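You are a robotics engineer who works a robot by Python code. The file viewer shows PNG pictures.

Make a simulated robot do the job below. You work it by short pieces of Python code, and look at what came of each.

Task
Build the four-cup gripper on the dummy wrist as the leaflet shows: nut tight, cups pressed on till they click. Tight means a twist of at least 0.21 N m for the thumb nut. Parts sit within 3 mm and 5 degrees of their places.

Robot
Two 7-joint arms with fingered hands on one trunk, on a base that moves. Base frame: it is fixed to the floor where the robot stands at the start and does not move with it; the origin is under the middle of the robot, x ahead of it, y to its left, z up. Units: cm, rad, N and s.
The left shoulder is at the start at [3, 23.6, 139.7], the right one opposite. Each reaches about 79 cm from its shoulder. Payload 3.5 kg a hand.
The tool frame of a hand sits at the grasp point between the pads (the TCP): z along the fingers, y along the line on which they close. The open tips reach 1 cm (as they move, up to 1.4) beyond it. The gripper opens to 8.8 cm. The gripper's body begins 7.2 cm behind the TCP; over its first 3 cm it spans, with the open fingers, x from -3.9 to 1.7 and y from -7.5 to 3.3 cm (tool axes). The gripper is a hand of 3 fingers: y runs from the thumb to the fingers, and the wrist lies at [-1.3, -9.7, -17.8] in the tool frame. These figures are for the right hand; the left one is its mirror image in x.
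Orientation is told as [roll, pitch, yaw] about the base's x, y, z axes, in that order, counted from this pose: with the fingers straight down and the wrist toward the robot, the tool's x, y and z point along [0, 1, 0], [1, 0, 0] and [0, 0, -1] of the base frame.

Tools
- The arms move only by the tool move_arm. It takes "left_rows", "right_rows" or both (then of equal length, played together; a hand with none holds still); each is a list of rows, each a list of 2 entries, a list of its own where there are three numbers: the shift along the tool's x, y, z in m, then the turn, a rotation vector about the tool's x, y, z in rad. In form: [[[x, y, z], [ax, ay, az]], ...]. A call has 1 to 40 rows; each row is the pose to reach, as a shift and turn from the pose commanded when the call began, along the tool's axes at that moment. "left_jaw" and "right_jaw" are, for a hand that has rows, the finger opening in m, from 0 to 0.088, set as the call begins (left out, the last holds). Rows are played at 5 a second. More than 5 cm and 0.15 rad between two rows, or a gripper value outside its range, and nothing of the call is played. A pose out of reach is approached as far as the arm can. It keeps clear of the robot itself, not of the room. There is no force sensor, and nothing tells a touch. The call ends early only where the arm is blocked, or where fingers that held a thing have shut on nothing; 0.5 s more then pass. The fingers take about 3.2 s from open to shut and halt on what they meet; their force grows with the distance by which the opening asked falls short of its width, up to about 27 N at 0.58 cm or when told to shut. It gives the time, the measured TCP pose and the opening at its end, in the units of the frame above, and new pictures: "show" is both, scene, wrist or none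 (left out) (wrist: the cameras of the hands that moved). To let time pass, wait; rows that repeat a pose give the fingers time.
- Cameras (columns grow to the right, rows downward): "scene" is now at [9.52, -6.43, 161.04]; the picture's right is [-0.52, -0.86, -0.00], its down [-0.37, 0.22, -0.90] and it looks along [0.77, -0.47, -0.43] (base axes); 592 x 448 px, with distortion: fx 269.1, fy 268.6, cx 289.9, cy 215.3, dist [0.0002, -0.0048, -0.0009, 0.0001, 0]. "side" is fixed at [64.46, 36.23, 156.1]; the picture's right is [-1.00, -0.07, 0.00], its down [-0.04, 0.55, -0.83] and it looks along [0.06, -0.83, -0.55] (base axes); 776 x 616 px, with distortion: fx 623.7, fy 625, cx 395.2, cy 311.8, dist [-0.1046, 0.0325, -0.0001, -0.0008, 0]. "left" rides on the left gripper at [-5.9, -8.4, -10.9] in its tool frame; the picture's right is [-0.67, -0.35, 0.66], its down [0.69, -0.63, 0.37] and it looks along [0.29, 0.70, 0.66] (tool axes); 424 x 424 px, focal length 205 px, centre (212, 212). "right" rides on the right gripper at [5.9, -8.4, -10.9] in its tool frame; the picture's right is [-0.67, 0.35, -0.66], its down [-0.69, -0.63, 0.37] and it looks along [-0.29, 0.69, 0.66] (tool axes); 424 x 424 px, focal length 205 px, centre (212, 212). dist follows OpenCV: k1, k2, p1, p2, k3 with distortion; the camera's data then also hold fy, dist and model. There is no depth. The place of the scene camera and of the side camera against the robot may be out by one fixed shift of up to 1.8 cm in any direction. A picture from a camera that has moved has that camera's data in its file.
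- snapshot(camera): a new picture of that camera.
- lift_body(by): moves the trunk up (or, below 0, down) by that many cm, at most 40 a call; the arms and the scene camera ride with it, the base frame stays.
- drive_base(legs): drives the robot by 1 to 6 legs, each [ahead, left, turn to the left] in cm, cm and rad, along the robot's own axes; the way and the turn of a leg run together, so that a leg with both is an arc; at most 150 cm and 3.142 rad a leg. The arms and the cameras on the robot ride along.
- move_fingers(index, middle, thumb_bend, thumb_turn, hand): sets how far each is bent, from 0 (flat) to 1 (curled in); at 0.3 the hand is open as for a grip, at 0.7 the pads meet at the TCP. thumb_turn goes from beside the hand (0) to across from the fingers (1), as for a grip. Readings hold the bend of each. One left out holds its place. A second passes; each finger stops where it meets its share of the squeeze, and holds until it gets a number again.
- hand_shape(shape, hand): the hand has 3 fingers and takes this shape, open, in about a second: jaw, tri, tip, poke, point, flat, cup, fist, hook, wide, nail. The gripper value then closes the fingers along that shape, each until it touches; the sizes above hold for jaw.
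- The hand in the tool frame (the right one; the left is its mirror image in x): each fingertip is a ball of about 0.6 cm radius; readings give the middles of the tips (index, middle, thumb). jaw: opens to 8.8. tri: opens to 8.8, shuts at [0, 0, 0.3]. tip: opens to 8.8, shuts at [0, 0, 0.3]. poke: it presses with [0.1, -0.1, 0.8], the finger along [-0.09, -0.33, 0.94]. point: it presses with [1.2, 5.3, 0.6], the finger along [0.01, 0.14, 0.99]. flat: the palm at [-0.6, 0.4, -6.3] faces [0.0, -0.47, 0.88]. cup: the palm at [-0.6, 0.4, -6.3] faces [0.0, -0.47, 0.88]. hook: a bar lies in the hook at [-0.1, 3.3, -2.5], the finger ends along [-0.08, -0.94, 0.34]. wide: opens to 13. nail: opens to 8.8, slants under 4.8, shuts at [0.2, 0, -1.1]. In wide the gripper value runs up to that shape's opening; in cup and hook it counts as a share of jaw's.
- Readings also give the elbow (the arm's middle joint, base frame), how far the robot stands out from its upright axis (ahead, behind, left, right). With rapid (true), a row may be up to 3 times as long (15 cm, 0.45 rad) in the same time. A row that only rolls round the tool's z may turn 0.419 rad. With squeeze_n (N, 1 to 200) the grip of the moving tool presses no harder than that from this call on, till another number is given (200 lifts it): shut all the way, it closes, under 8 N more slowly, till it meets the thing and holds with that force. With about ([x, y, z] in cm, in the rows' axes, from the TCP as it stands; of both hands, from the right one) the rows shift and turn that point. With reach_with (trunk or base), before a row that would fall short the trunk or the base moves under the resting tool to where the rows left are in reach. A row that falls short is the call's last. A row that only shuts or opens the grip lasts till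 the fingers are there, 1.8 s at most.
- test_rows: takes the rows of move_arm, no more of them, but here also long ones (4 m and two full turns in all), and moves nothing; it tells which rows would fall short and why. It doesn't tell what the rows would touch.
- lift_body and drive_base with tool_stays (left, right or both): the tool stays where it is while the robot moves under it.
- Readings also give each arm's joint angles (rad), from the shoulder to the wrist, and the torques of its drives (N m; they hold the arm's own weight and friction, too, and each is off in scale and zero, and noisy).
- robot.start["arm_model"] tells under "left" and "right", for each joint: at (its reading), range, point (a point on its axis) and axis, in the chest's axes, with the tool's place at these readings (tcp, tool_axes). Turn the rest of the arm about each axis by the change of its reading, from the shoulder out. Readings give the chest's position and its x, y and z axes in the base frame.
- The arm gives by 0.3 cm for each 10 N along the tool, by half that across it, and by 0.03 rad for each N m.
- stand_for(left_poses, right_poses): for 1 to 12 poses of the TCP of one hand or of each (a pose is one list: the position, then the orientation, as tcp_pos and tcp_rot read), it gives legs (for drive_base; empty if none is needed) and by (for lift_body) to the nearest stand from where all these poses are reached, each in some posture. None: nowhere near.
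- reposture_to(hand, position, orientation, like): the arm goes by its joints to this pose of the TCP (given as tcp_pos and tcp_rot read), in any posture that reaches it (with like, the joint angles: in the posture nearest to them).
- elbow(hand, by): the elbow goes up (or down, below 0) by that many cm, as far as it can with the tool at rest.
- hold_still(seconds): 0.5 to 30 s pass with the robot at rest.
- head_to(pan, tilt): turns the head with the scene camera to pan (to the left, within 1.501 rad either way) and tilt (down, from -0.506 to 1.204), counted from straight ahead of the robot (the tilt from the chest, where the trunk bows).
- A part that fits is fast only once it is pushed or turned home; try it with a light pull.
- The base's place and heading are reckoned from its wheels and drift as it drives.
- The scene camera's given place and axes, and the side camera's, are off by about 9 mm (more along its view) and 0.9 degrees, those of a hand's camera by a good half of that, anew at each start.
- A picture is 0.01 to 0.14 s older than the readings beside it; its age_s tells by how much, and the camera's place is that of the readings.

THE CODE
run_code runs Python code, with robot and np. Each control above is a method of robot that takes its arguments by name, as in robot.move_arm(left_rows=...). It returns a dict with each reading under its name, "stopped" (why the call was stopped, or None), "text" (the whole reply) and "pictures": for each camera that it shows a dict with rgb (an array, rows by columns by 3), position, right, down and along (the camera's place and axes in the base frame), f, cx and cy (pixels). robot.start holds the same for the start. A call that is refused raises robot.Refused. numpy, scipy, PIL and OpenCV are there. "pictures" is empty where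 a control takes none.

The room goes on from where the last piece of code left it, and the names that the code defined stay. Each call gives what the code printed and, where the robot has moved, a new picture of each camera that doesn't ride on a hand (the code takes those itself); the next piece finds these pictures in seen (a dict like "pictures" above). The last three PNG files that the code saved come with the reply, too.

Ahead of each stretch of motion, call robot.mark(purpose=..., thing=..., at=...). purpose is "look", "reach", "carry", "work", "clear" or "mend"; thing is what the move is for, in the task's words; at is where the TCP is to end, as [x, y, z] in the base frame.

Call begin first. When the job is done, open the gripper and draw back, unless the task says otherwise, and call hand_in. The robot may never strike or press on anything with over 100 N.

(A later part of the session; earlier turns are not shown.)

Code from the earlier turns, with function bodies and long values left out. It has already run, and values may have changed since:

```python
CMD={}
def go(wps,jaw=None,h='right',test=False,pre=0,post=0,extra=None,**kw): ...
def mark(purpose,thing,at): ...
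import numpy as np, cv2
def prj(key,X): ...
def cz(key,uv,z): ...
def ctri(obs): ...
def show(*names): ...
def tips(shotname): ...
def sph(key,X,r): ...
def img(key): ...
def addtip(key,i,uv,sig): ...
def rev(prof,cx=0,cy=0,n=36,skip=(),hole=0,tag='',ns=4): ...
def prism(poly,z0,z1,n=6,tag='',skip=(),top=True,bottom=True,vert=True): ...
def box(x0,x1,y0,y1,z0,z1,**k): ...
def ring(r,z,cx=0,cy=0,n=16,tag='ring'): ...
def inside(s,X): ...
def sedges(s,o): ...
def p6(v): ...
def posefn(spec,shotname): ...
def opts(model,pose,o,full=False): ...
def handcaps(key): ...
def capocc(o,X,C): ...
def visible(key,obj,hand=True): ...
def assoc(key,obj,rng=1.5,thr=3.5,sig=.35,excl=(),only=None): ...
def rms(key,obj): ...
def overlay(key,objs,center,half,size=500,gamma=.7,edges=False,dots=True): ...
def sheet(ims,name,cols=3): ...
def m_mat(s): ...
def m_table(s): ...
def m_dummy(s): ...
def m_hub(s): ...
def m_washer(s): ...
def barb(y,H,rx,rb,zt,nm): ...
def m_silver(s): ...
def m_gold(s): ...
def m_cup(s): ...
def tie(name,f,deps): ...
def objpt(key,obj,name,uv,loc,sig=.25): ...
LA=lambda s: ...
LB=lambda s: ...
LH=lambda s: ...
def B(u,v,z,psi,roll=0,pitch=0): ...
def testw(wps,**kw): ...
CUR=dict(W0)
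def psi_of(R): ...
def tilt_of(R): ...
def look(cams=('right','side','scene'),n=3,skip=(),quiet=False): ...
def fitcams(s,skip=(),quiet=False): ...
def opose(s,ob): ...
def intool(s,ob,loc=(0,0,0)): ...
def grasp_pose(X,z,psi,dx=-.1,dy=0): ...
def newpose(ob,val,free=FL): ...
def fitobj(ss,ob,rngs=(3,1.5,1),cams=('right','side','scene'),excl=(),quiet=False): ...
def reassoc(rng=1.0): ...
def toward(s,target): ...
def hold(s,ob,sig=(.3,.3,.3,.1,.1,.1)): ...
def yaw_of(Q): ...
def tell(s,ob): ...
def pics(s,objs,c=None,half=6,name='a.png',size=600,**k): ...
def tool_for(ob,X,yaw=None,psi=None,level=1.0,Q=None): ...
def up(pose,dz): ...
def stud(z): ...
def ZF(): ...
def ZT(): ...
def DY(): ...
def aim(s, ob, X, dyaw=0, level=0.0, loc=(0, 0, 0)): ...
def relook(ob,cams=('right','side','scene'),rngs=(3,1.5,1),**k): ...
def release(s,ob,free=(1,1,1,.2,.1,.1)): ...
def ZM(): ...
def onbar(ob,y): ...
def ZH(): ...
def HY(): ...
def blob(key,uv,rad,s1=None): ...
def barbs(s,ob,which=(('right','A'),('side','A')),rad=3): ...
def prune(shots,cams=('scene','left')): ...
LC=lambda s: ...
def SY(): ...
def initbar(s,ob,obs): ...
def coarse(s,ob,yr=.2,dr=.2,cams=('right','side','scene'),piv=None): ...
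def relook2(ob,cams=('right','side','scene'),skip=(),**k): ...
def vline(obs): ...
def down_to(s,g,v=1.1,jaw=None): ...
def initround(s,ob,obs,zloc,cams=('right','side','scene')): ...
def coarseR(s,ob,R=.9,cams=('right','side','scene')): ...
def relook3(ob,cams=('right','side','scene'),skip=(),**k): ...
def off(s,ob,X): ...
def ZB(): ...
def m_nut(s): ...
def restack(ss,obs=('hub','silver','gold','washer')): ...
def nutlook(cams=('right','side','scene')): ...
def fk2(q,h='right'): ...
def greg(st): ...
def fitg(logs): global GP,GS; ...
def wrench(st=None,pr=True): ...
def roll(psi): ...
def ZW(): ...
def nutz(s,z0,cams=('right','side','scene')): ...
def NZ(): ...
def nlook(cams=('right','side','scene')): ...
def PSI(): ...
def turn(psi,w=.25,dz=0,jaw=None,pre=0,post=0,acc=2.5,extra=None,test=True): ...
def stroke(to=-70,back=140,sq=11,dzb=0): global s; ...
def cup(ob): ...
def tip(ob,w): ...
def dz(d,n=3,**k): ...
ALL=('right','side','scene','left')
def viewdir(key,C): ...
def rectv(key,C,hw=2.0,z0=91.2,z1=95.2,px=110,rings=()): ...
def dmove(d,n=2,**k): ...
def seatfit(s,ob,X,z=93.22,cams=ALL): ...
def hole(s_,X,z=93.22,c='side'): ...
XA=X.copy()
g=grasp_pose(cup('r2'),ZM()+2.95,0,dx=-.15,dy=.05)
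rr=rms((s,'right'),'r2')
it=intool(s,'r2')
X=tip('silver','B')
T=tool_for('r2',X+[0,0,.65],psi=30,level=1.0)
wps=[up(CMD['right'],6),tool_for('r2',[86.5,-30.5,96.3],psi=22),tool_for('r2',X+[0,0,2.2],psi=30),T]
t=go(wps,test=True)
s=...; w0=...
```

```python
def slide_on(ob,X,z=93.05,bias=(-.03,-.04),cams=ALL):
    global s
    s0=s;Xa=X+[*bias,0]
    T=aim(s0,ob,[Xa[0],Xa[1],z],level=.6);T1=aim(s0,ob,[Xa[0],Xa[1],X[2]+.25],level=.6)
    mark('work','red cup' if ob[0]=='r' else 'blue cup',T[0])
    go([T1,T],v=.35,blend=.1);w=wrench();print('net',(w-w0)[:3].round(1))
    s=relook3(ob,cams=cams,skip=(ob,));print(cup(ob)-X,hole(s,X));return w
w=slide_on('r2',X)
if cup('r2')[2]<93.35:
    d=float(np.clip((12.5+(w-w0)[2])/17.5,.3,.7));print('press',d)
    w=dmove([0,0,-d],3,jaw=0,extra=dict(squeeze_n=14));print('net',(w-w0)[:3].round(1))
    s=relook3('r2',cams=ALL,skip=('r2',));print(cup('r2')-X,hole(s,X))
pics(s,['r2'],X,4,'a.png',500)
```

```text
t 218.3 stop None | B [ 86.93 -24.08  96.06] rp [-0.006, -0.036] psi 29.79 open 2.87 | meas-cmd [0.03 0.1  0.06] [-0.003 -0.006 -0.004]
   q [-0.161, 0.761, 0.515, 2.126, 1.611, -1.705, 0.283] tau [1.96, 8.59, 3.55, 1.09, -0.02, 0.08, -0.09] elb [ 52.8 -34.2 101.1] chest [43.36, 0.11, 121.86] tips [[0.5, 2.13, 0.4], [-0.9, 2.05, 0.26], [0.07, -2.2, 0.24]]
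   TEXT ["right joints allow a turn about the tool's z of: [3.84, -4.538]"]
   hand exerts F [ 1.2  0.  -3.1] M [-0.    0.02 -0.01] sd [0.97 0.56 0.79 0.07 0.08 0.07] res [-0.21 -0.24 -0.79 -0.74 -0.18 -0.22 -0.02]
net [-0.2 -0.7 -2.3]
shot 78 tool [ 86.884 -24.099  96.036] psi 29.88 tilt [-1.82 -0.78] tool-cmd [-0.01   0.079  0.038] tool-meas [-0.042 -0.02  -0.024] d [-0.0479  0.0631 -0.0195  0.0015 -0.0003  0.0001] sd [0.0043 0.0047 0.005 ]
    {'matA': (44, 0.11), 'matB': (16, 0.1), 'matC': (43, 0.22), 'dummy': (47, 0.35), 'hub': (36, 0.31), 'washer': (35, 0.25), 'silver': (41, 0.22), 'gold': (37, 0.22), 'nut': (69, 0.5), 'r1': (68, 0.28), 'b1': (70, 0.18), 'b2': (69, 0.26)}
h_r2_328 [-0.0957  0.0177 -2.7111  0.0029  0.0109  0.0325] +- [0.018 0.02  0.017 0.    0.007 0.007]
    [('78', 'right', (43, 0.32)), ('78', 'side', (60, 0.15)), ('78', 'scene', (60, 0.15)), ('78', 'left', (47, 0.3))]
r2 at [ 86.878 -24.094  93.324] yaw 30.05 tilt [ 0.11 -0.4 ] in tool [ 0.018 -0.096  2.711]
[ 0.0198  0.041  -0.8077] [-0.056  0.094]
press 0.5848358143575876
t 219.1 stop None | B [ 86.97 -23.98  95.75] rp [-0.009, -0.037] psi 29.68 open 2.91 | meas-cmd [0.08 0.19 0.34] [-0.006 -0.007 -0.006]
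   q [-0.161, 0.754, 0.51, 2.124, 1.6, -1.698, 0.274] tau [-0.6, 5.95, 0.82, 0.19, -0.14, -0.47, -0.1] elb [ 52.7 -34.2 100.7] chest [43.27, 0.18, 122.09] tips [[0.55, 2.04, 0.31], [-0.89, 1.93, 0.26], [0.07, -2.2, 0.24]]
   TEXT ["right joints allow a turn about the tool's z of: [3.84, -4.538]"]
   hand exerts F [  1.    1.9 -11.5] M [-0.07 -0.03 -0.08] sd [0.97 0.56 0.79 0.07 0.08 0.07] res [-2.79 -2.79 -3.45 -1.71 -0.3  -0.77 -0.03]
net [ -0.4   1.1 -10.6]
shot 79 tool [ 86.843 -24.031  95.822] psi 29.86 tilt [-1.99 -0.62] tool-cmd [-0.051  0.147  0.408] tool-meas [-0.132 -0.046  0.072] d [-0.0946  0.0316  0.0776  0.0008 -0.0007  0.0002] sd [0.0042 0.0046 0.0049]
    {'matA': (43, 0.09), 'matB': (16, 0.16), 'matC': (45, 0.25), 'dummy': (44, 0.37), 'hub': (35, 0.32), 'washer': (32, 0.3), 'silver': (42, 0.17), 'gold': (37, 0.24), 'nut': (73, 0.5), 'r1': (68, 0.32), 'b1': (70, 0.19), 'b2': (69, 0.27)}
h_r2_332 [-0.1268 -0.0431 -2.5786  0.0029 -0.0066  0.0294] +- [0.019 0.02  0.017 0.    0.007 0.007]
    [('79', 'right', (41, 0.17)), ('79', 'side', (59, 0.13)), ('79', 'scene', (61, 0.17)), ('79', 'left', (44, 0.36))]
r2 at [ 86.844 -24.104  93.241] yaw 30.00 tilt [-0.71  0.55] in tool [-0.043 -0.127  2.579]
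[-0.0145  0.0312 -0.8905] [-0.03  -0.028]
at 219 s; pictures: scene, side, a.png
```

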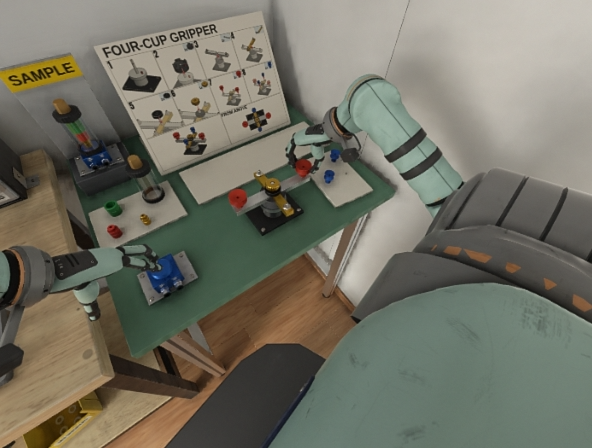

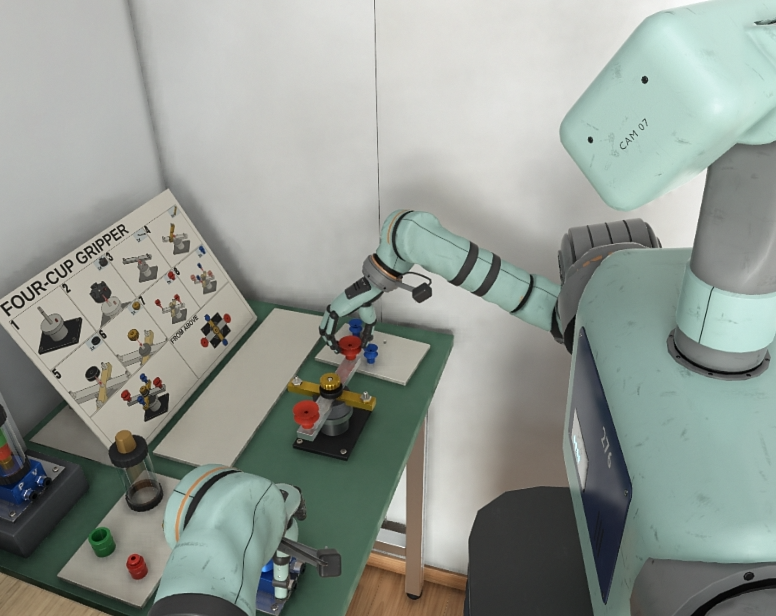

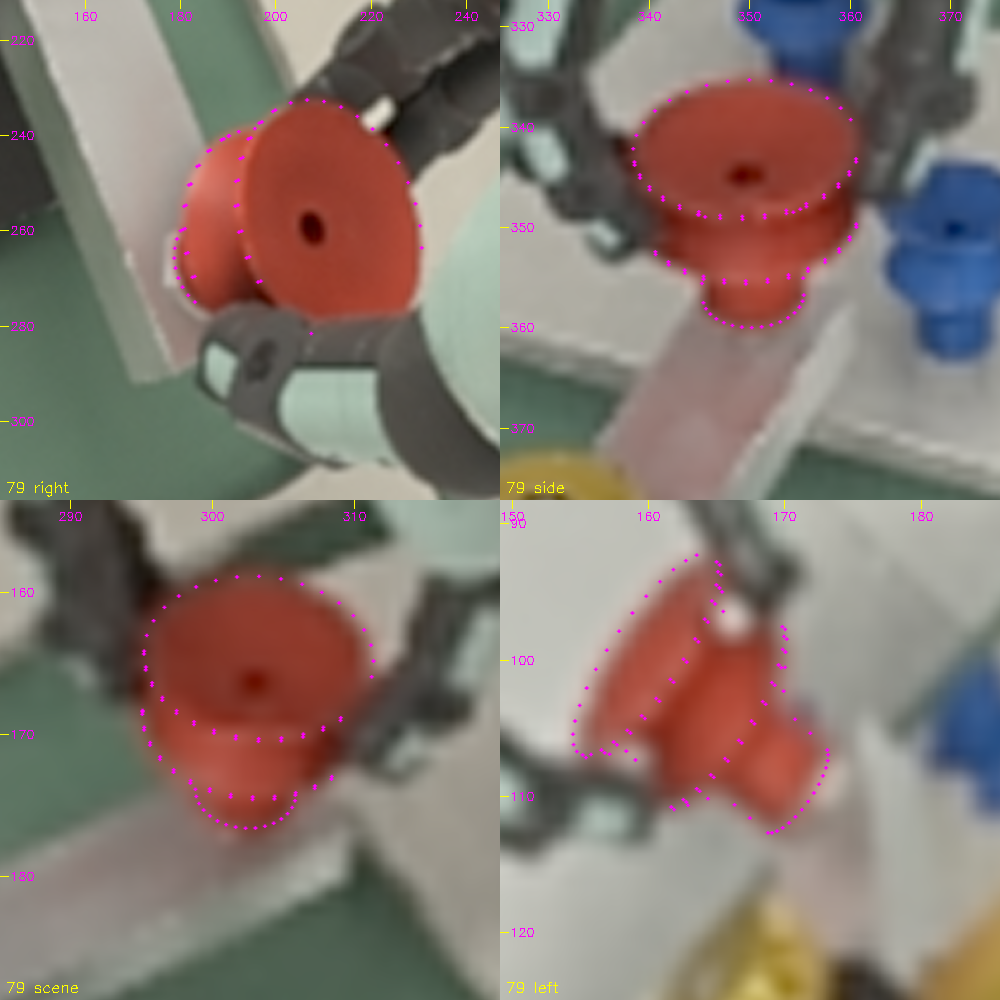

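```python
w=dmove([0,0,.76],4);print('net',(w-w0)[:3].round(1))
s=relook3('r2',cams=ALL,skip=('r2',));print(cup('r2')-X,hole(s,X))
```

```text
t 220.1 stop None | B [ 86.92 -24.03  95.91] rp [-0.005, -0.032] psi 29.91 open 2.87 | meas-cmd [ 0.03  0.15 -0.26] [-0.004 -0.001 -0.002]
   q [-0.162, 0.764, 0.511, 2.128, 1.609, -1.702, 0.286] tau [2.7, 8.29, 5.03, 2.11, 0.14, 0.68, -0.07] elb [ 53.  -34.4 100.9] chest [43.39, 0.09, 122.01] tips [[0.55, 2.04, 0.31], [-0.89, 1.93, 0.26], [0.07, -2.2, 0.24]]
   TEXT ["right joints allow a turn about the tool's z of: [3.84, -4.538]"]
   hand exerts F [1.6 0.3 1.2] M [ 0.01 -0.03 -0.01] sd [0.97 0.56 0.79 0.07 0.08 0.07] res [ 0.53 -0.52  0.65  0.32 -0.02  0.38  0.  ]
net [ 0.2 -0.4  2.1]
shot 80 tool [ 86.864 -24.061  95.945] psi 29.85 tilt [-1.74 -0.72] tool-cmd [-0.03   0.117 -0.229] tool-meas [-0.059 -0.033  0.035] d [-0.0058  0.1448  0.0314  0.0008 -0.0009  0.0015] sd [0.0042 0.0047 0.005 ]
    {'matA': (44, 0.12), 'matB': (16, 0.13), 'matC': (45, 0.2), 'dummy': (44, 0.36), 'hub': (41, 0.31), 'washer': (32, 0.23), 'silver': (42, 0.17), 'gold': (38, 0.29), 'nut': (72, 0.49), 'r1': (69, 0.31), 'b1': (69, 0.18), 'b2': (69, 0.23)}
h_r2_336 [-0.1198 -0.0266 -2.7182  0.0029  0.0033  0.0263] +- [0.019 0.021 0.017 0.    0.008 0.008]
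    [('80', 'right', (39, 0.28)), ('80', 'side', (56, 0.13)), ('80', 'scene', (56, 0.18)), ('80', 'left', (45, 0.24))]
r2 at [ 86.856 -24.109  93.224] yaw 30.01 tilt [-0.33 -0.14] in tool [-0.027 -0.12   2.718]
[-0.0021  0.026  -0.9071] [-0.03  -0.028]
at 220 s; pictures: scene, side
```

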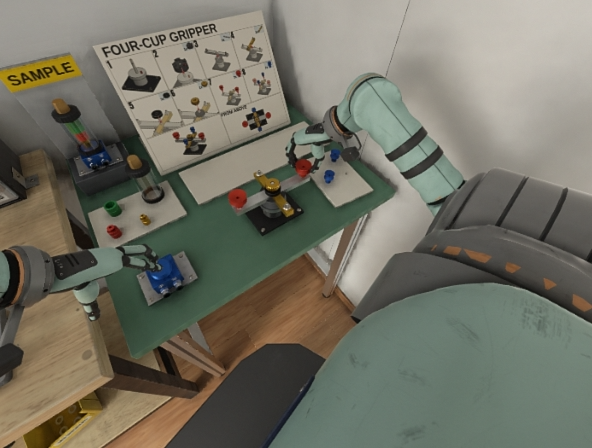

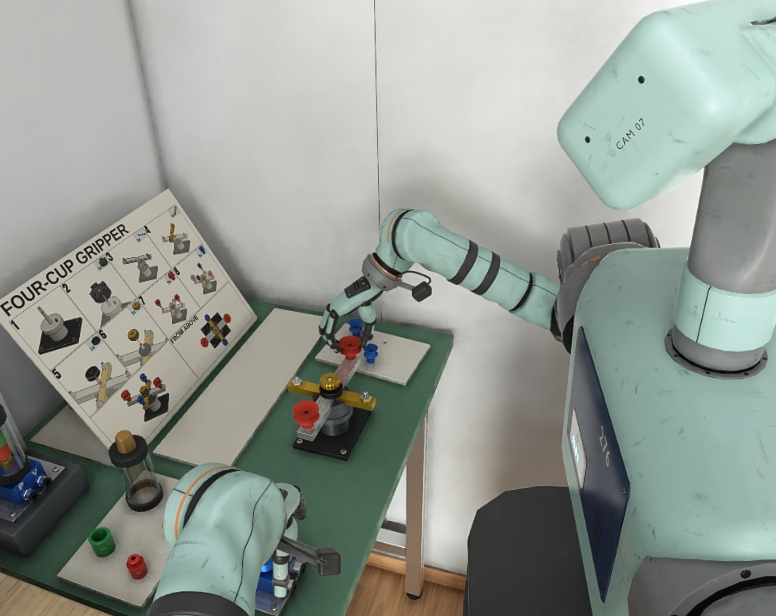

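```python
XB=X.copy()
mark('clear','red cup',CMD['right'][0])
go([],jaw=4.3,pre=1)
release(s,'r2')
g=grasp_pose(cup('b1'),ZM()+2.95,0,dx=-.15,dy=.05)
wps=[up(CMD['right'],2.8),B(90.2,-33.5,97.2,10),up(g,4.0)]
t=go(wps,test=True)
if 'every row' in t:
    mark('reach','blue cup',g[0])
    go(wps)
    s=look();print(hole(s,XA),hole(s,XB));tell(s,'b1');pics(s,['r2','b1','b2'],cup('b1')+[-2,2,3],7,'a.png',500)
```

```text
t 221.3 stop None | B [ 86.79 -24.    96.07] rp [-0.003, -0.032] psi 29.91 open 4.2 | meas-cmd [-0.1   0.18 -0.1 ] [-0.002 -0.001 -0.001]
   q [-0.162, 0.768, 0.511, 2.129, 1.614, -1.702, 0.291] tau [2.35, 8.4, 4.41, 1.92, 0.2, 0.31, -0.06] elb [ 52.8 -34.8 101.1] chest [43.41, 0.08, 122.02] tips [[0.49, 2.7, 0.36], [-1.02, 2.75, 0.44], [0.0, -2.94, 0.29]]
   TEXT ["right joints allow a turn about the tool's z of: [3.84, -4.538]"]
8 rows: every row is in reach
right fingertips at the last pose, as now bent (base frame): [[83.1, -59.7, 92.3], [82.8, -61.2, 92.2], [77.5, -58.9, 92.3]]
t 223.3 stop None | B [ 91.98 -39.42  92.3 ] rp [-0.002, -0.003] psi -0.11 open 4.26 | meas-cmd [ 0.08  0.09 -0.33] [-0.003 -0.002 -0.002]
   q [-0.063, 0.77, 0.63, 1.693, 1.326, -1.58, 0.316] tau [2.99, 10.71, 4.12, 2.71, 0.13, 0.38, -0.07] elb [ 55.6 -34.5 101.4] chest [43.39, 0.02, 121.86] tips [[0.49, 2.7, 0.36], [-1.02, 2.75, 0.44], [0.0, -2.94, 0.29]]
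   TEXT ["right joints allow a turn about the tool's z of: [2.967, -4.363]"]
shot 81 tool [ 92.024 -39.416  92.33 ] psi -0.13 tilt [-0.23 -0.08] tool-cmd [ 0.127  0.095 -0.305] tool-meas [0.046 0.002 0.03 ] d [ 0.106   0.0435 -0.0722  0.     -0.0016  0.0009] sd [0.006  0.0059 0.0109]
    {'matA': (42, 0.08), 'matB': (22, 0.16), 'matT': (10, 0.95), 'b1': (63, 0.27), 'b2': (46, 0.26)}
[-0.028 -0.006] [ 0.002 -0.03 ]
b1 at [ 91.947 -39.661  85.682] yaw 0.00 tilt [0. 0.] in tool [-0.255 -0.103  6.647]
at 223 s; pictures: scene, side, a.png
```

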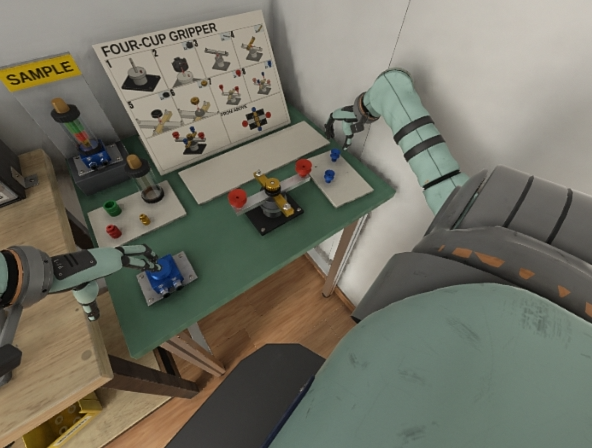

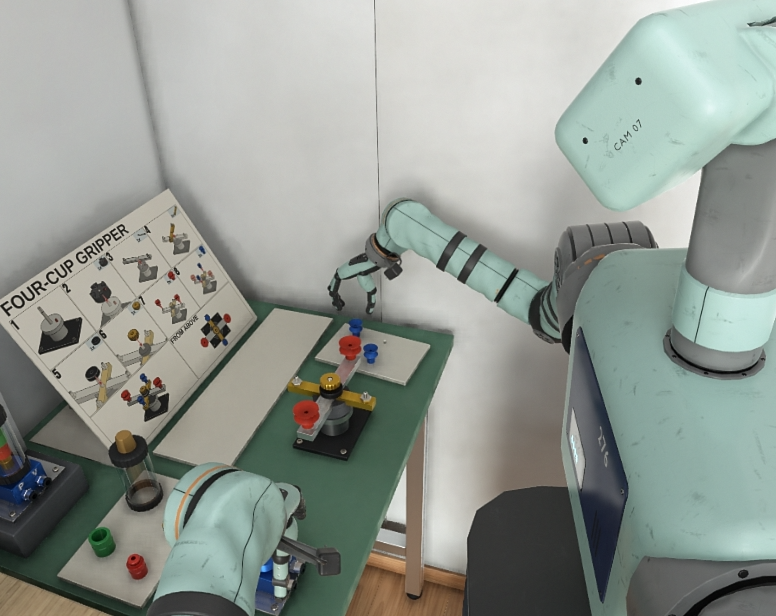

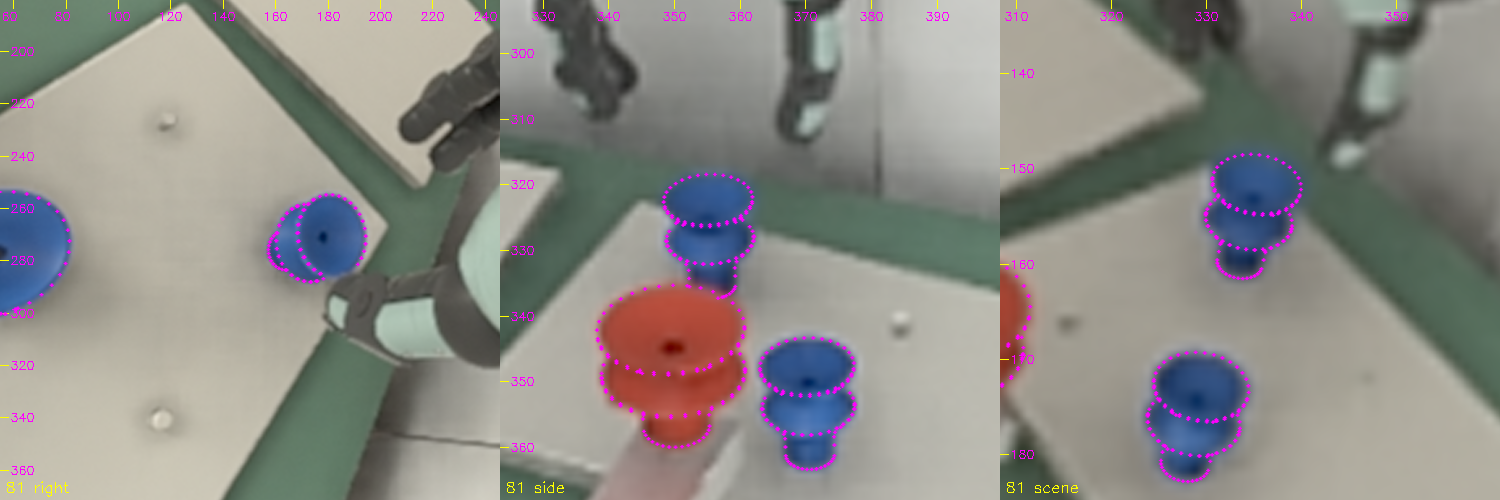

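```python
def pick(ob,g,jaw=None):
    global s
    down_to(s,g,v=1.2,jaw=jaw)
    s=look();rr=rms((s,'right'),ob);print(rr);tell(s,ob);it=intool(s,ob)
    pics(s,[ob],cup(ob)+[0,0,2.5],5,'b.png',400)
    if rr and rr[0]>35 and rr[1]<.55 and abs(it[0]+.15)<.17 and abs(it[1])<.22:
        go([],jaw=0,pre=1,extra=dict(squeeze_n=10));wrench()
        s=relook3(ob,skip=(ob,))
        pics(s,[ob],cup(ob)+[0,0,2.5],5,'a.png',500)
pick('b1',up(g,.08),3.4)
```

```text
t 224.9 stop None | B [ 91.89 -39.59  88.59] rp [-0.004, -0.003] psi -0.11 open 3.21 | meas-cmd [ 0.12  0.01 -0.1 ] [-0.005 -0.002 -0.002]
   q [-0.07, 0.71, 0.607, 1.641, 1.255, -1.48, 0.218] tau [3.01, 11.51, 4.4, 3.01, 0.18, 0.31, -0.04] elb [ 54.7 -33.  100. ] chest [43.4, 0.03, 121.86] tips [[0.49, 2.3, 0.36], [-0.91, 2.22, 0.44], [0.06, -2.29, 0.35]]
   TEXT ["right joints allow a turn about the tool's z of: [2.967, -2.094]"]
shot 82 tool [ 91.796 -39.524  88.586] psi -0.13 tilt [-0.16  0.06] tool-cmd [ 0.026  0.082 -0.108] tool-meas [-0.09   0.071 -0.004] d [-0.1024  0.025  -0.0714  0.0004 -0.0006 -0.0006] sd [0.0053 0.0043 0.0091]
    {'matA': (38, 0.07), 'matB': (17, 0.19), 'matT': (8, 0.41), 'b1': (60, 0.23), 'b2': (45, 0.38)}
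(60, 0.23)
b1 at [ 91.947 -39.661  85.682] yaw 0.00 tilt [0. 0.] in tool [-0.134  0.143  2.905]
t 226.1 stop None | B [ 91.89 -39.59  88.61] rp [-0.004, -0.005] psi -0.11 open 1.76 | meas-cmd [ 0.12  0.01 -0.08] [-0.005 -0.004 -0.002]
   q [-0.07, 0.71, 0.607, 1.642, 1.255, -1.48, 0.218] tau [3.02, 10.56, 4.2, 2.73, 0.08, 0.26, -0.09] elb [ 54.7 -33.  100. ] chest [43.39, 0.03, 121.86] tips [[0.61, 1.31, 0.46], [-1.04, 1.57, 0.3], [-0.03, -1.67, 0.26]]
   TEXT ["right joints allow a turn about the tool's z of: [2.967, -2.094]"]
   hand exerts F [-0.1 -0.2  0.4] M [-0.02  0.01 -0.  ] sd [0.99 0.51 0.73 0.07 0.08 0.07] res [ 0.34 -0.07  0.17  0.12 -0.09 -0.04 -0.02]
shot 83 tool [ 91.839 -39.505  88.603] psi -0.09 tilt [-0.27  0.16] tool-cmd [ 0.069  0.1   -0.092] tool-meas [-0.047  0.089 -0.007] d [-0.0625  0.0335 -0.0691 -0.0013 -0.0019  0.0002] sd [0.0078 0.0063 0.0132]
    {'matA': (37, 0.09), 'matB': (17, 0.34), 'b2': (49, 0.47)}
h_b1_344 [-0.0358 -0.1264 -2.7517  0.0015  0.0095 -0.0292] +- [0.03  0.027 0.038 0.    0.008 0.01 ]
    [('83', 'right', (45, 0.24)), ('83', 'side', (41, 0.18)), ('83', 'scene', (49, 0.11))]
b1 at [ 91.816 -39.639  85.851] yaw -0.00 tilt [-1.94 -0.38] in tool [-0.126 -0.036  2.752]
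at 226 s; pictures: scene, side, b.png, a.png
```

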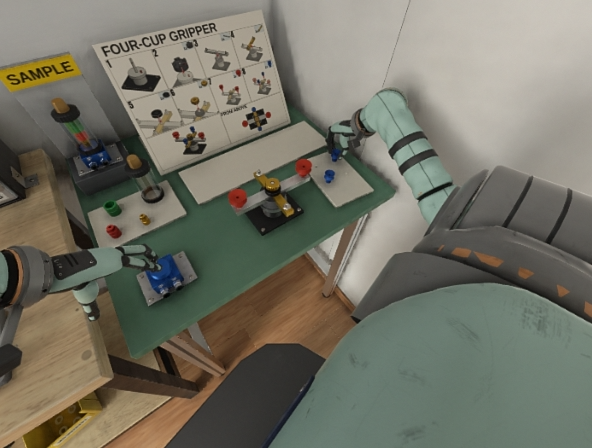

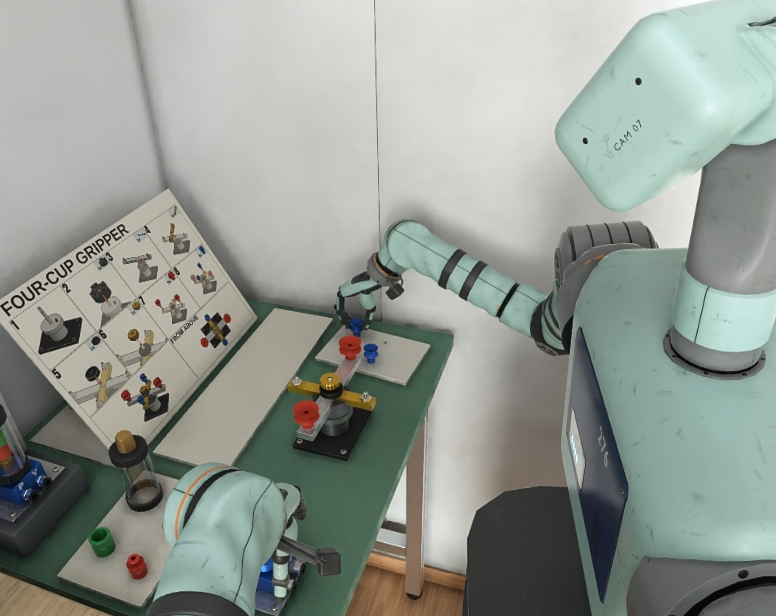

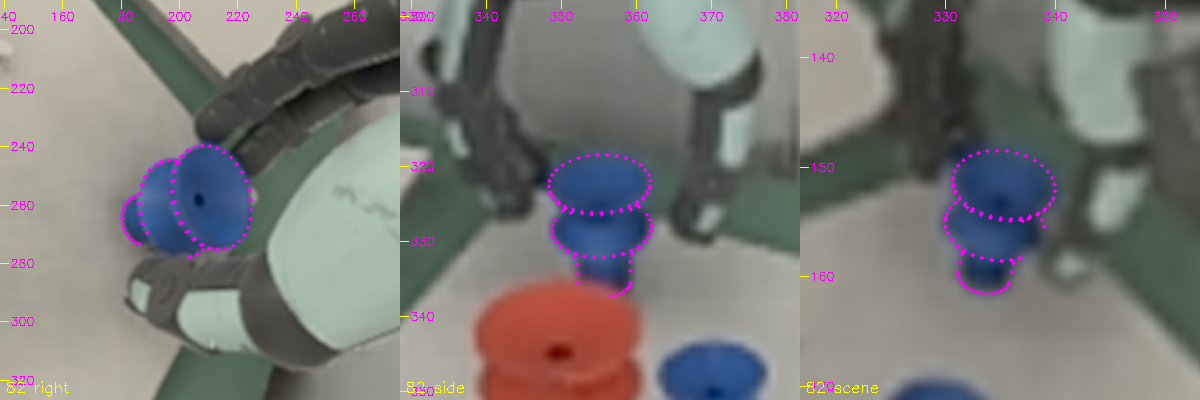

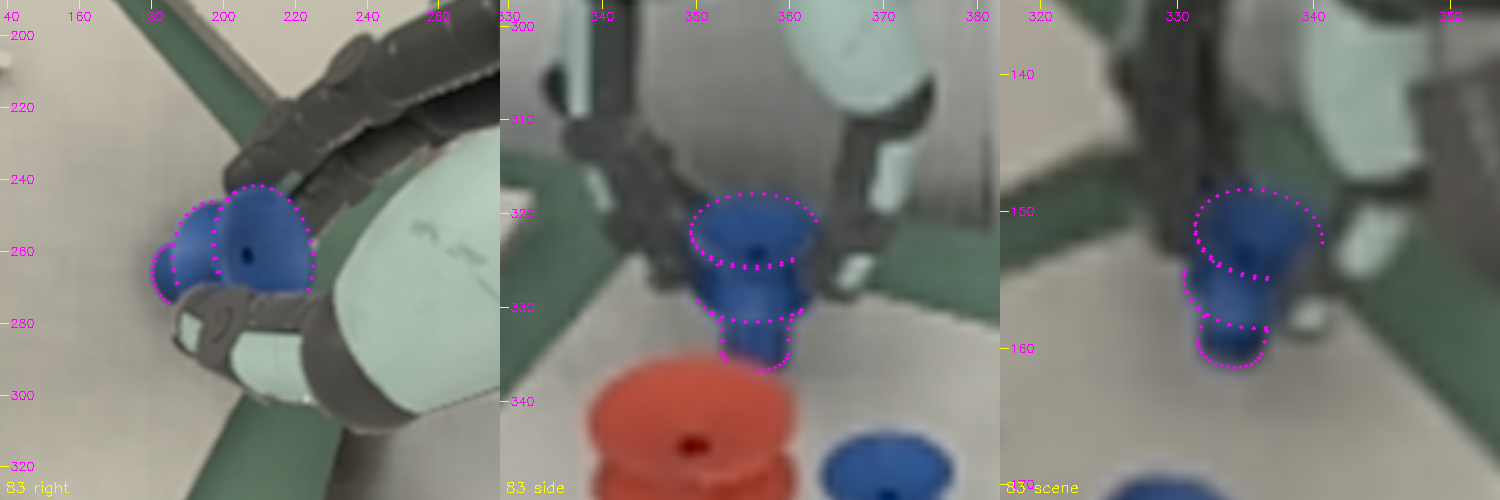

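```python
X=tip('gold','B');print(X)
def barbcheck(X,keys):
    for s_,c_ in keys:
        key=(s_,c_);uv=prj(key,X)[0]
        if (uv<8).any() or (c_=='right' and (uv>416).any()): continue
        b,d=blob(key,uv,2.5 if c_=='right' else 1.2,1.2 if c_=='right' else .6);print(key,uv.round(0),(b-uv).round(2),round(float(d),1))
barbcheck(X,[(s_,'right') for s_ in('58','59','63','77','78','80')]+[('81','side')])
T=tool_for('b1',X+[0,0,.65],psi=30,level=1.0)
wps=[up(CMD['right'],6),tool_for('b1',[92.3,-32.5,96.5],psi=10),tool_for('b1',X+[0,0,2.4],psi=30),T]
t=go(wps,test=True)
if 'every row' in t:
    mark('carry','blue cup',T[0]+[0,0,-1.5])
    go(wps);w0=wrench()
    s=relook3('b1',cams=ALL);print(cup('b1')-X)
    pics(s,['b1','gold'],X+[0,0,1],4,'a.png',600)
```

```text
[ 92.7084 -16.1427  94.2142]
('58', 'right') [207. 205.] [-0.36 -0.19] -16.2
('59', 'right') [191. 218.] [-0.08 -0.67] -8.7
('63', 'right') [259. 337.] [-0.35 -0.54] -12.4
('77', 'right') [194. 175.] [0.04 0.44] -10.5
('78', 'right') [200. 169.] [-0.09  0.21] -9.0
('80', 'right') [201. 169.] [ 0.19 -0.32] -9.1
('81', 'side') [296. 376.] [-0.24 -0.1 ] -12.3
11 rows: every row is in reach
right fingertips at the last pose, as now bent (base frame): [[87.8, -35.8, 97.1], [88.4, -37.3, 97.2], [85.0, -37.3, 97.3]]
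t 228.8 stop None | B [ 92.52 -15.8   97.6 ] rp [-0.015, 0.03] psi 29.97 open 1.64 | meas-cmd [-0.21  0.15 -0.01] [-0.005 -0.001 -0.   ]
   q [0.171, 0.85, 0.175, 2.068, 1.508, -1.801, 0.609] tau [5.9, 7.9, 4.71, 1.44, 0.12, 0.31, -0.11] elb [ 62.7 -33.2 102.8] chest [43.45, 0.14, 121.95] tips [[0.5, 1.41, 0.39], [-0.86, 1.56, 0.43], [0.16, -1.64, 0.3]]
   TEXT ["right joints allow a turn about the tool's z of: [1.047, -2.094]"]
   hand exerts F [ 0.8  0.3 -0.6] M [0.03 0.01 0.06] sd [0.92 0.6  0.75 0.07 0.08 0.06] res [ 0.06 -0.52  0.08 -0.2   0.04  0.05 -0.04]
shot 84 tool [ 92.615 -15.773  97.576] psi 29.86 tilt [1.32 1.58] tool-cmd [-0.118  0.18  -0.036] tool-meas [ 0.093  0.027 -0.024] d [ 0.009   0.0824 -0.0576 -0.0019  0.0008  0.0015] sd [0.0029 0.0035 0.0067]
    {'matA': (47, 0.09), 'matB': (7, 0.32), 'matC': (49, 0.2), 'dummy': (34, 0.23), 'hub': (35, 0.42), 'washer': (30, 0.41), 'silver': (38, 0.3), 'gold': (25, 0.3), 'nut': (78, 0.47), 'r1': (45, 0.36), 'r2': (20, 0.3)}
h_b1_348 [ 0.0271 -0.1889 -2.9043  0.0015  0.0152 -0.0221] +- [0.023 0.021 0.022 0.    0.007 0.01 ]
    [('84', 'right', (39, 0.15)), ('84', 'side', (44, 0.21)), ('84', 'scene', (50, 0.17)), ('84', 'left', (41, 0.42))]
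b1 at [ 92.665 -16.003  94.675] yaw 29.96 tilt [0.66 0.19] in tool [-0.189  0.027  2.904]
[-0.0431  0.1393  0.4609]
at 229 s; pictures: scene, side, a.png
```

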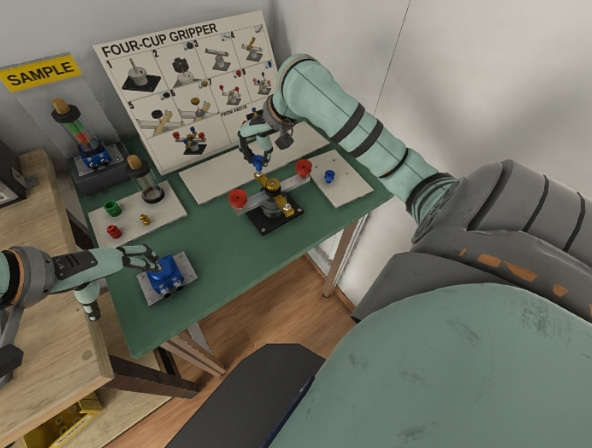

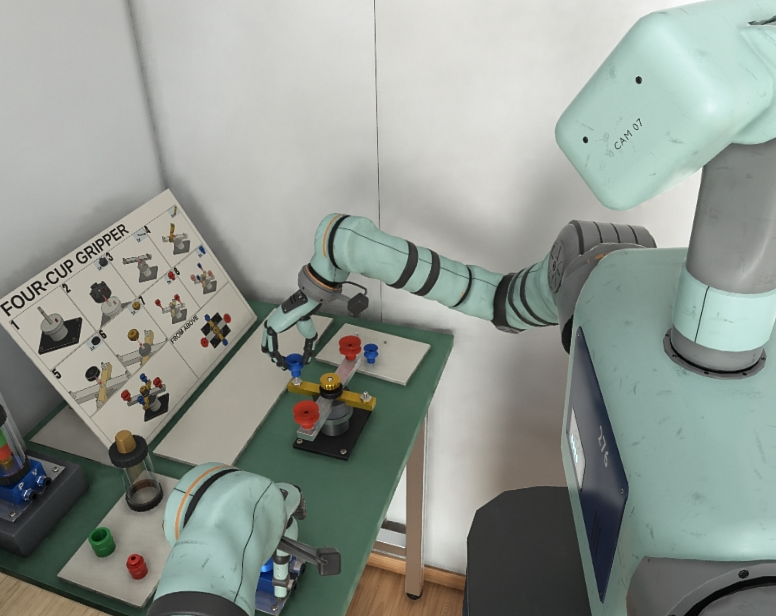

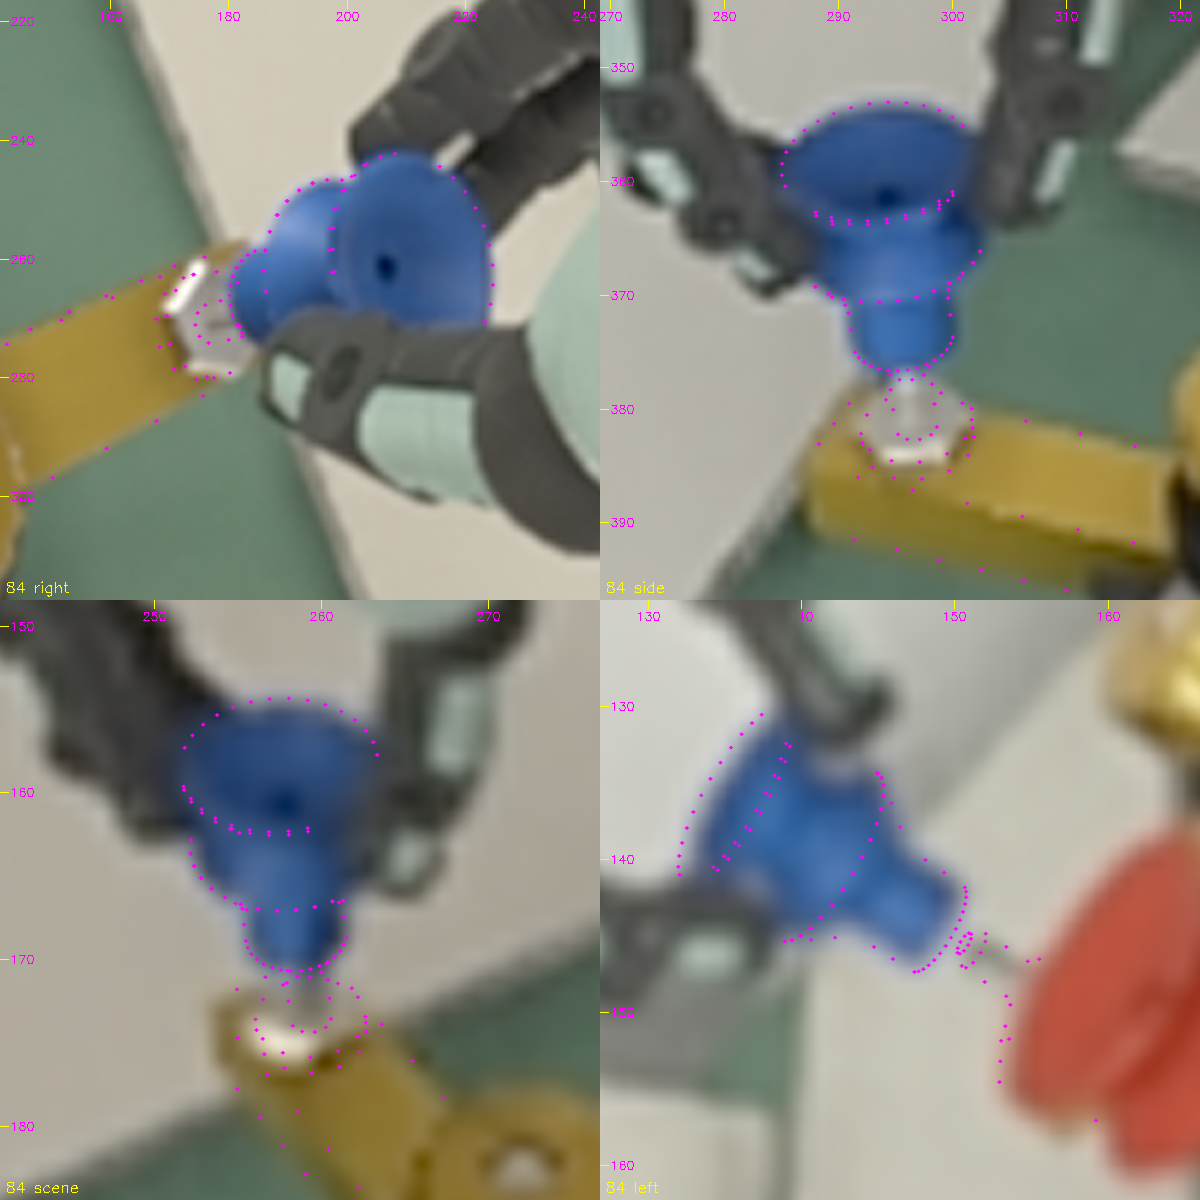

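```python
C3=('right','side','scene')
w=slide_on('b1',X,z=93.08,bias=(0,-.01),cams=C3)
if cup('b1')[2]<93.42:
    d=float(np.clip((11+(w-w0)[2])/15,.3,.7));print('press',d)
    w=dmove([0,0,-d],3,jaw=0,extra=dict(squeeze_n=13));print('net',(w-w0)[:3].round(1))
    s=relook3('b1',cams=C3,skip=('b1',));print(cup('b1')-X,hole(s,X))
pics(s,['b1'],X,4,'a.png',500)
```

```text
t 230.4 stop None | B [ 92.64 -15.95  96.09] rp [-0.013, 0.02] psi 29.91 open 1.63 | meas-cmd [-0.12  0.16  0.07] [-0.001 -0.003 -0.001]
   q [0.147, 0.813, 0.176, 2.051, 1.457, -1.756, 0.546] tau [5.18, 8.69, 4.06, 0.83, -0.35, -0.14, -0.1] elb [ 61.8 -32.6 101.6] chest [43.34, 0.24, 122.01] tips [[0.5, 1.41, 0.39], [-0.93, 1.52, 0.26], [0.16, -1.64, 0.3]]
   TEXT ["right joints allow a turn about the tool's z of: [3.316, -4.538]"]
   hand exerts F [ 1.2 -1.4 -2.7] M [-0.02  0.01 -0.06] sd [0.92 0.59 0.75 0.07 0.08 0.06] res [-0.48  0.46 -0.44 -1.03 -0.44 -0.41 -0.03]
net [ 0.4 -1.7 -2. ]
shot 85 tool [ 92.725 -15.931  96.114] psi 29.94 tilt [0.74 1.3 ] tool-cmd [-0.03   0.177  0.096] tool-meas [0.087 0.016 0.024] d [-0.0421  0.0026  0.1192 -0.001   0.0002  0.001 ] sd [0.0025 0.0031 0.0062]
    {'matA': (47, 0.08), 'matB': (7, 0.18), 'matC': (51, 0.19), 'dummy': (30, 0.25), 'hub': (36, 0.53), 'washer': (28, 0.44), 'silver': (37, 0.36), 'gold': (19, 0.51), 'nut': (81, 0.46), 'r1': (51, 0.52), 'r2': (12, 0.44)}
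h_b1_351 [-0.0241 -0.1353 -2.8446  0.0015  0.0162 -0.0123] +- [0.024 0.021 0.024 0.    0.007 0.01 ]
    [('85', 'right', (41, 0.1)), ('85', 'side', (44, 0.14)), ('85', 'scene', (48, 0.25))]
b1 at [ 92.736 -16.125  93.272] yaw 30.03 tilt [0.58 0.14] in tool [-0.135 -0.024  2.845]
[ 0.0272  0.0181 -0.942 ] [-0.018  0.001]
press 0.5981709990472573
t 231.2 stop None | B [ 92.7  -15.89  95.86] rp [-0.015, 0.018] psi 29.97 open 1.74 | meas-cmd [-0.06  0.22  0.44] [-0.002 -0.005 -0.   ]
   q [0.143, 0.806, 0.175, 2.044, 1.445, -1.744, 0.534] tau [1.27, 6.57, 1.32, -1.73, -0.84, -1.07, -0.29] elb [ 61.7 -32.3 101.6] chest [43.17, 0.39, 122.04] tips [[0.49, 1.27, 0.28], [-0.98, 1.35, 0.26], [0.16, -1.64, 0.3]]
   TEXT ["right joints allow a turn about the tool's z of: [3.316, -4.538]"]
   hand exerts F [  3.4  -2.2 -14.4] M [-0.05 -0.01  0.01] sd [0.92 0.59 0.74 0.07 0.08 0.07] res [-4.39 -1.61 -3.12 -3.73 -0.93 -1.34 -0.22]
net [  2.6  -2.5 -13.8]
shot 86 tool [ 92.704 -15.857  95.902] psi 29.90 tilt [0.51 1.28] tool-cmd [-0.052  0.251  0.483] tool-meas [0.006 0.035 0.042] d [-0.0962  0.0469  0.0036  0.0008  0.0014  0.0014] sd [0.0026 0.0031 0.0065]
    {'matA': (47, 0.12), 'matB': (7, 0.22), 'matC': (54, 0.17), 'dummy': (30, 0.27), 'hub': (36, 0.42), 'washer': (31, 0.44), 'silver': (38, 0.46), 'gold': (22, 0.49), 'nut': (83, 0.44), 'r1': (39, 0.47), 'r2': (7, 0.59)}
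h_b1_354 [-0.0551 -0.249  -2.6535  0.0015 -0.0108 -0.0112] +- [0.024 0.021 0.024 0.    0.007 0.009]
    [('86', 'right', (37, 0.2)), ('86', 'side', (47, 0.17)), ('86', 'scene', (48, 0.17))]
b1 at [ 92.757 -16.16   93.254] yaw 30.00 tilt [-0.36  1.5 ] in tool [-0.249 -0.055  2.654]
[ 0.0485 -0.0169 -0.96  ] [ 0.072 -0.014]
at 231 s; pictures: scene, side, a.png
```

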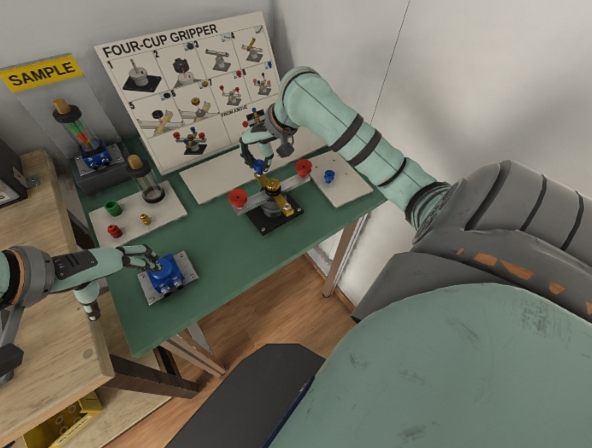

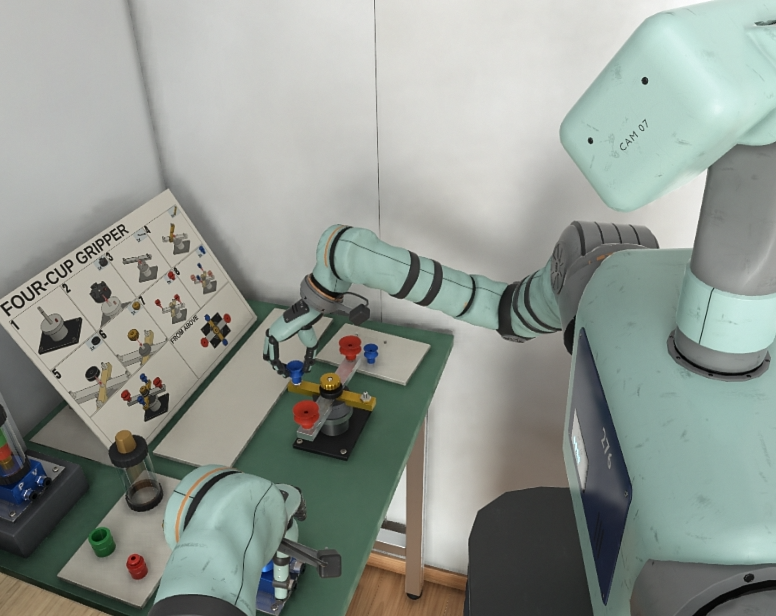

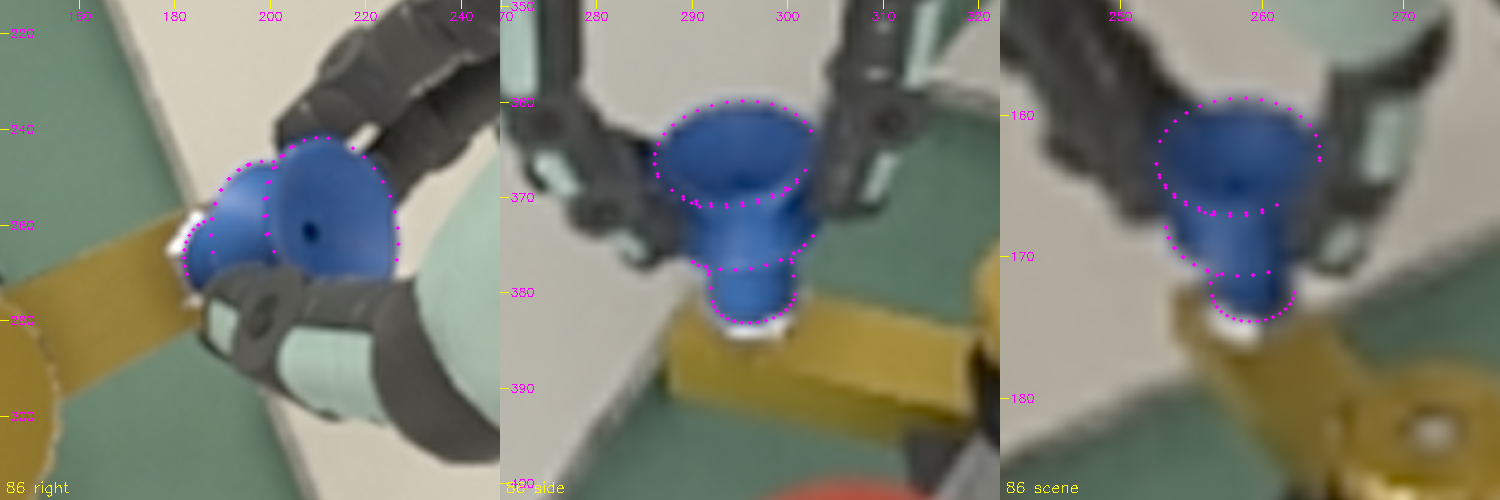

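```python
w=dmove([0,.03,.78],4);print('net',(w-w0)[:3].round(1))
s=relook3('b1',cams=C3,skip=('b1',));print(cup('b1')-X,hole(s,X))
```

```text
t 232.0 stop None | B [ 92.7  -15.8   95.92] rp [-0.013, 0.021] psi 29.85 open 1.72 | meas-cmd [-0.06  0.28 -0.28] [-0.001 -0.002 -0.002]
   q [0.145, 0.817, 0.173, 2.051, 1.456, -1.751, 0.548] tau [5.07, 9.53, 5.47, 1.34, -0.51, -0.02, -0.18] elb [ 61.9 -32.7 101.6] chest [43.4, 0.12, 121.83] tips [[0.57, 1.3, 0.28], [-0.98, 1.35, 0.26], [0.16, -1.64, 0.3]]
   TEXT ["right joints allow a turn about the tool's z of: [3.316, -2.269]"]
   hand exerts F [ 0.8 -2.9  0.7] M [ 0.   -0.01  0.01] sd [0.92 0.59 0.75 0.07 0.08 0.06] res [-0.57  1.27  0.92 -0.49 -0.6  -0.29 -0.11]
net [ 0.  -3.2  1.3]
shot 87 tool [ 92.708 -15.84   95.999] psi 29.91 tilt [0.7  1.33] tool-cmd [-0.047  0.238 -0.201] tool-meas [ 0.012 -0.039  0.079] d [ 0.0791  0.0141  0.0222  0.0002 -0.0015  0.001 ] sd [0.0027 0.0031 0.0062]
    {'matA': (47, 0.13), 'matB': (7, 0.26), 'matC': (53, 0.21), 'dummy': (30, 0.33), 'hub': (32, 0.44), 'washer': (30, 0.51), 'silver': (38, 0.45), 'gold': (21, 0.57), 'nut': (77, 0.52), 'r1': (53, 0.58), 'r2': (12, 0.66)}
h_b1_357 [-0.069  -0.2169 -2.7543  0.0015  0.0114  0.0018] +- [0.025 0.022 0.025 0.    0.007 0.011]
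    [('87', 'right', (34, 0.19)), ('87', 'side', (42, 0.12)), ('87', 'scene', (48, 0.28))]
b1 at [ 92.723 -16.126  93.25 ] yaw 30.00 tilt [1.11 0.81] in tool [-0.217 -0.069  2.754]
[ 0.0146  0.0168 -0.9642] [ 0.068 -0.052]
at 232 s; pictures: scene, side
```

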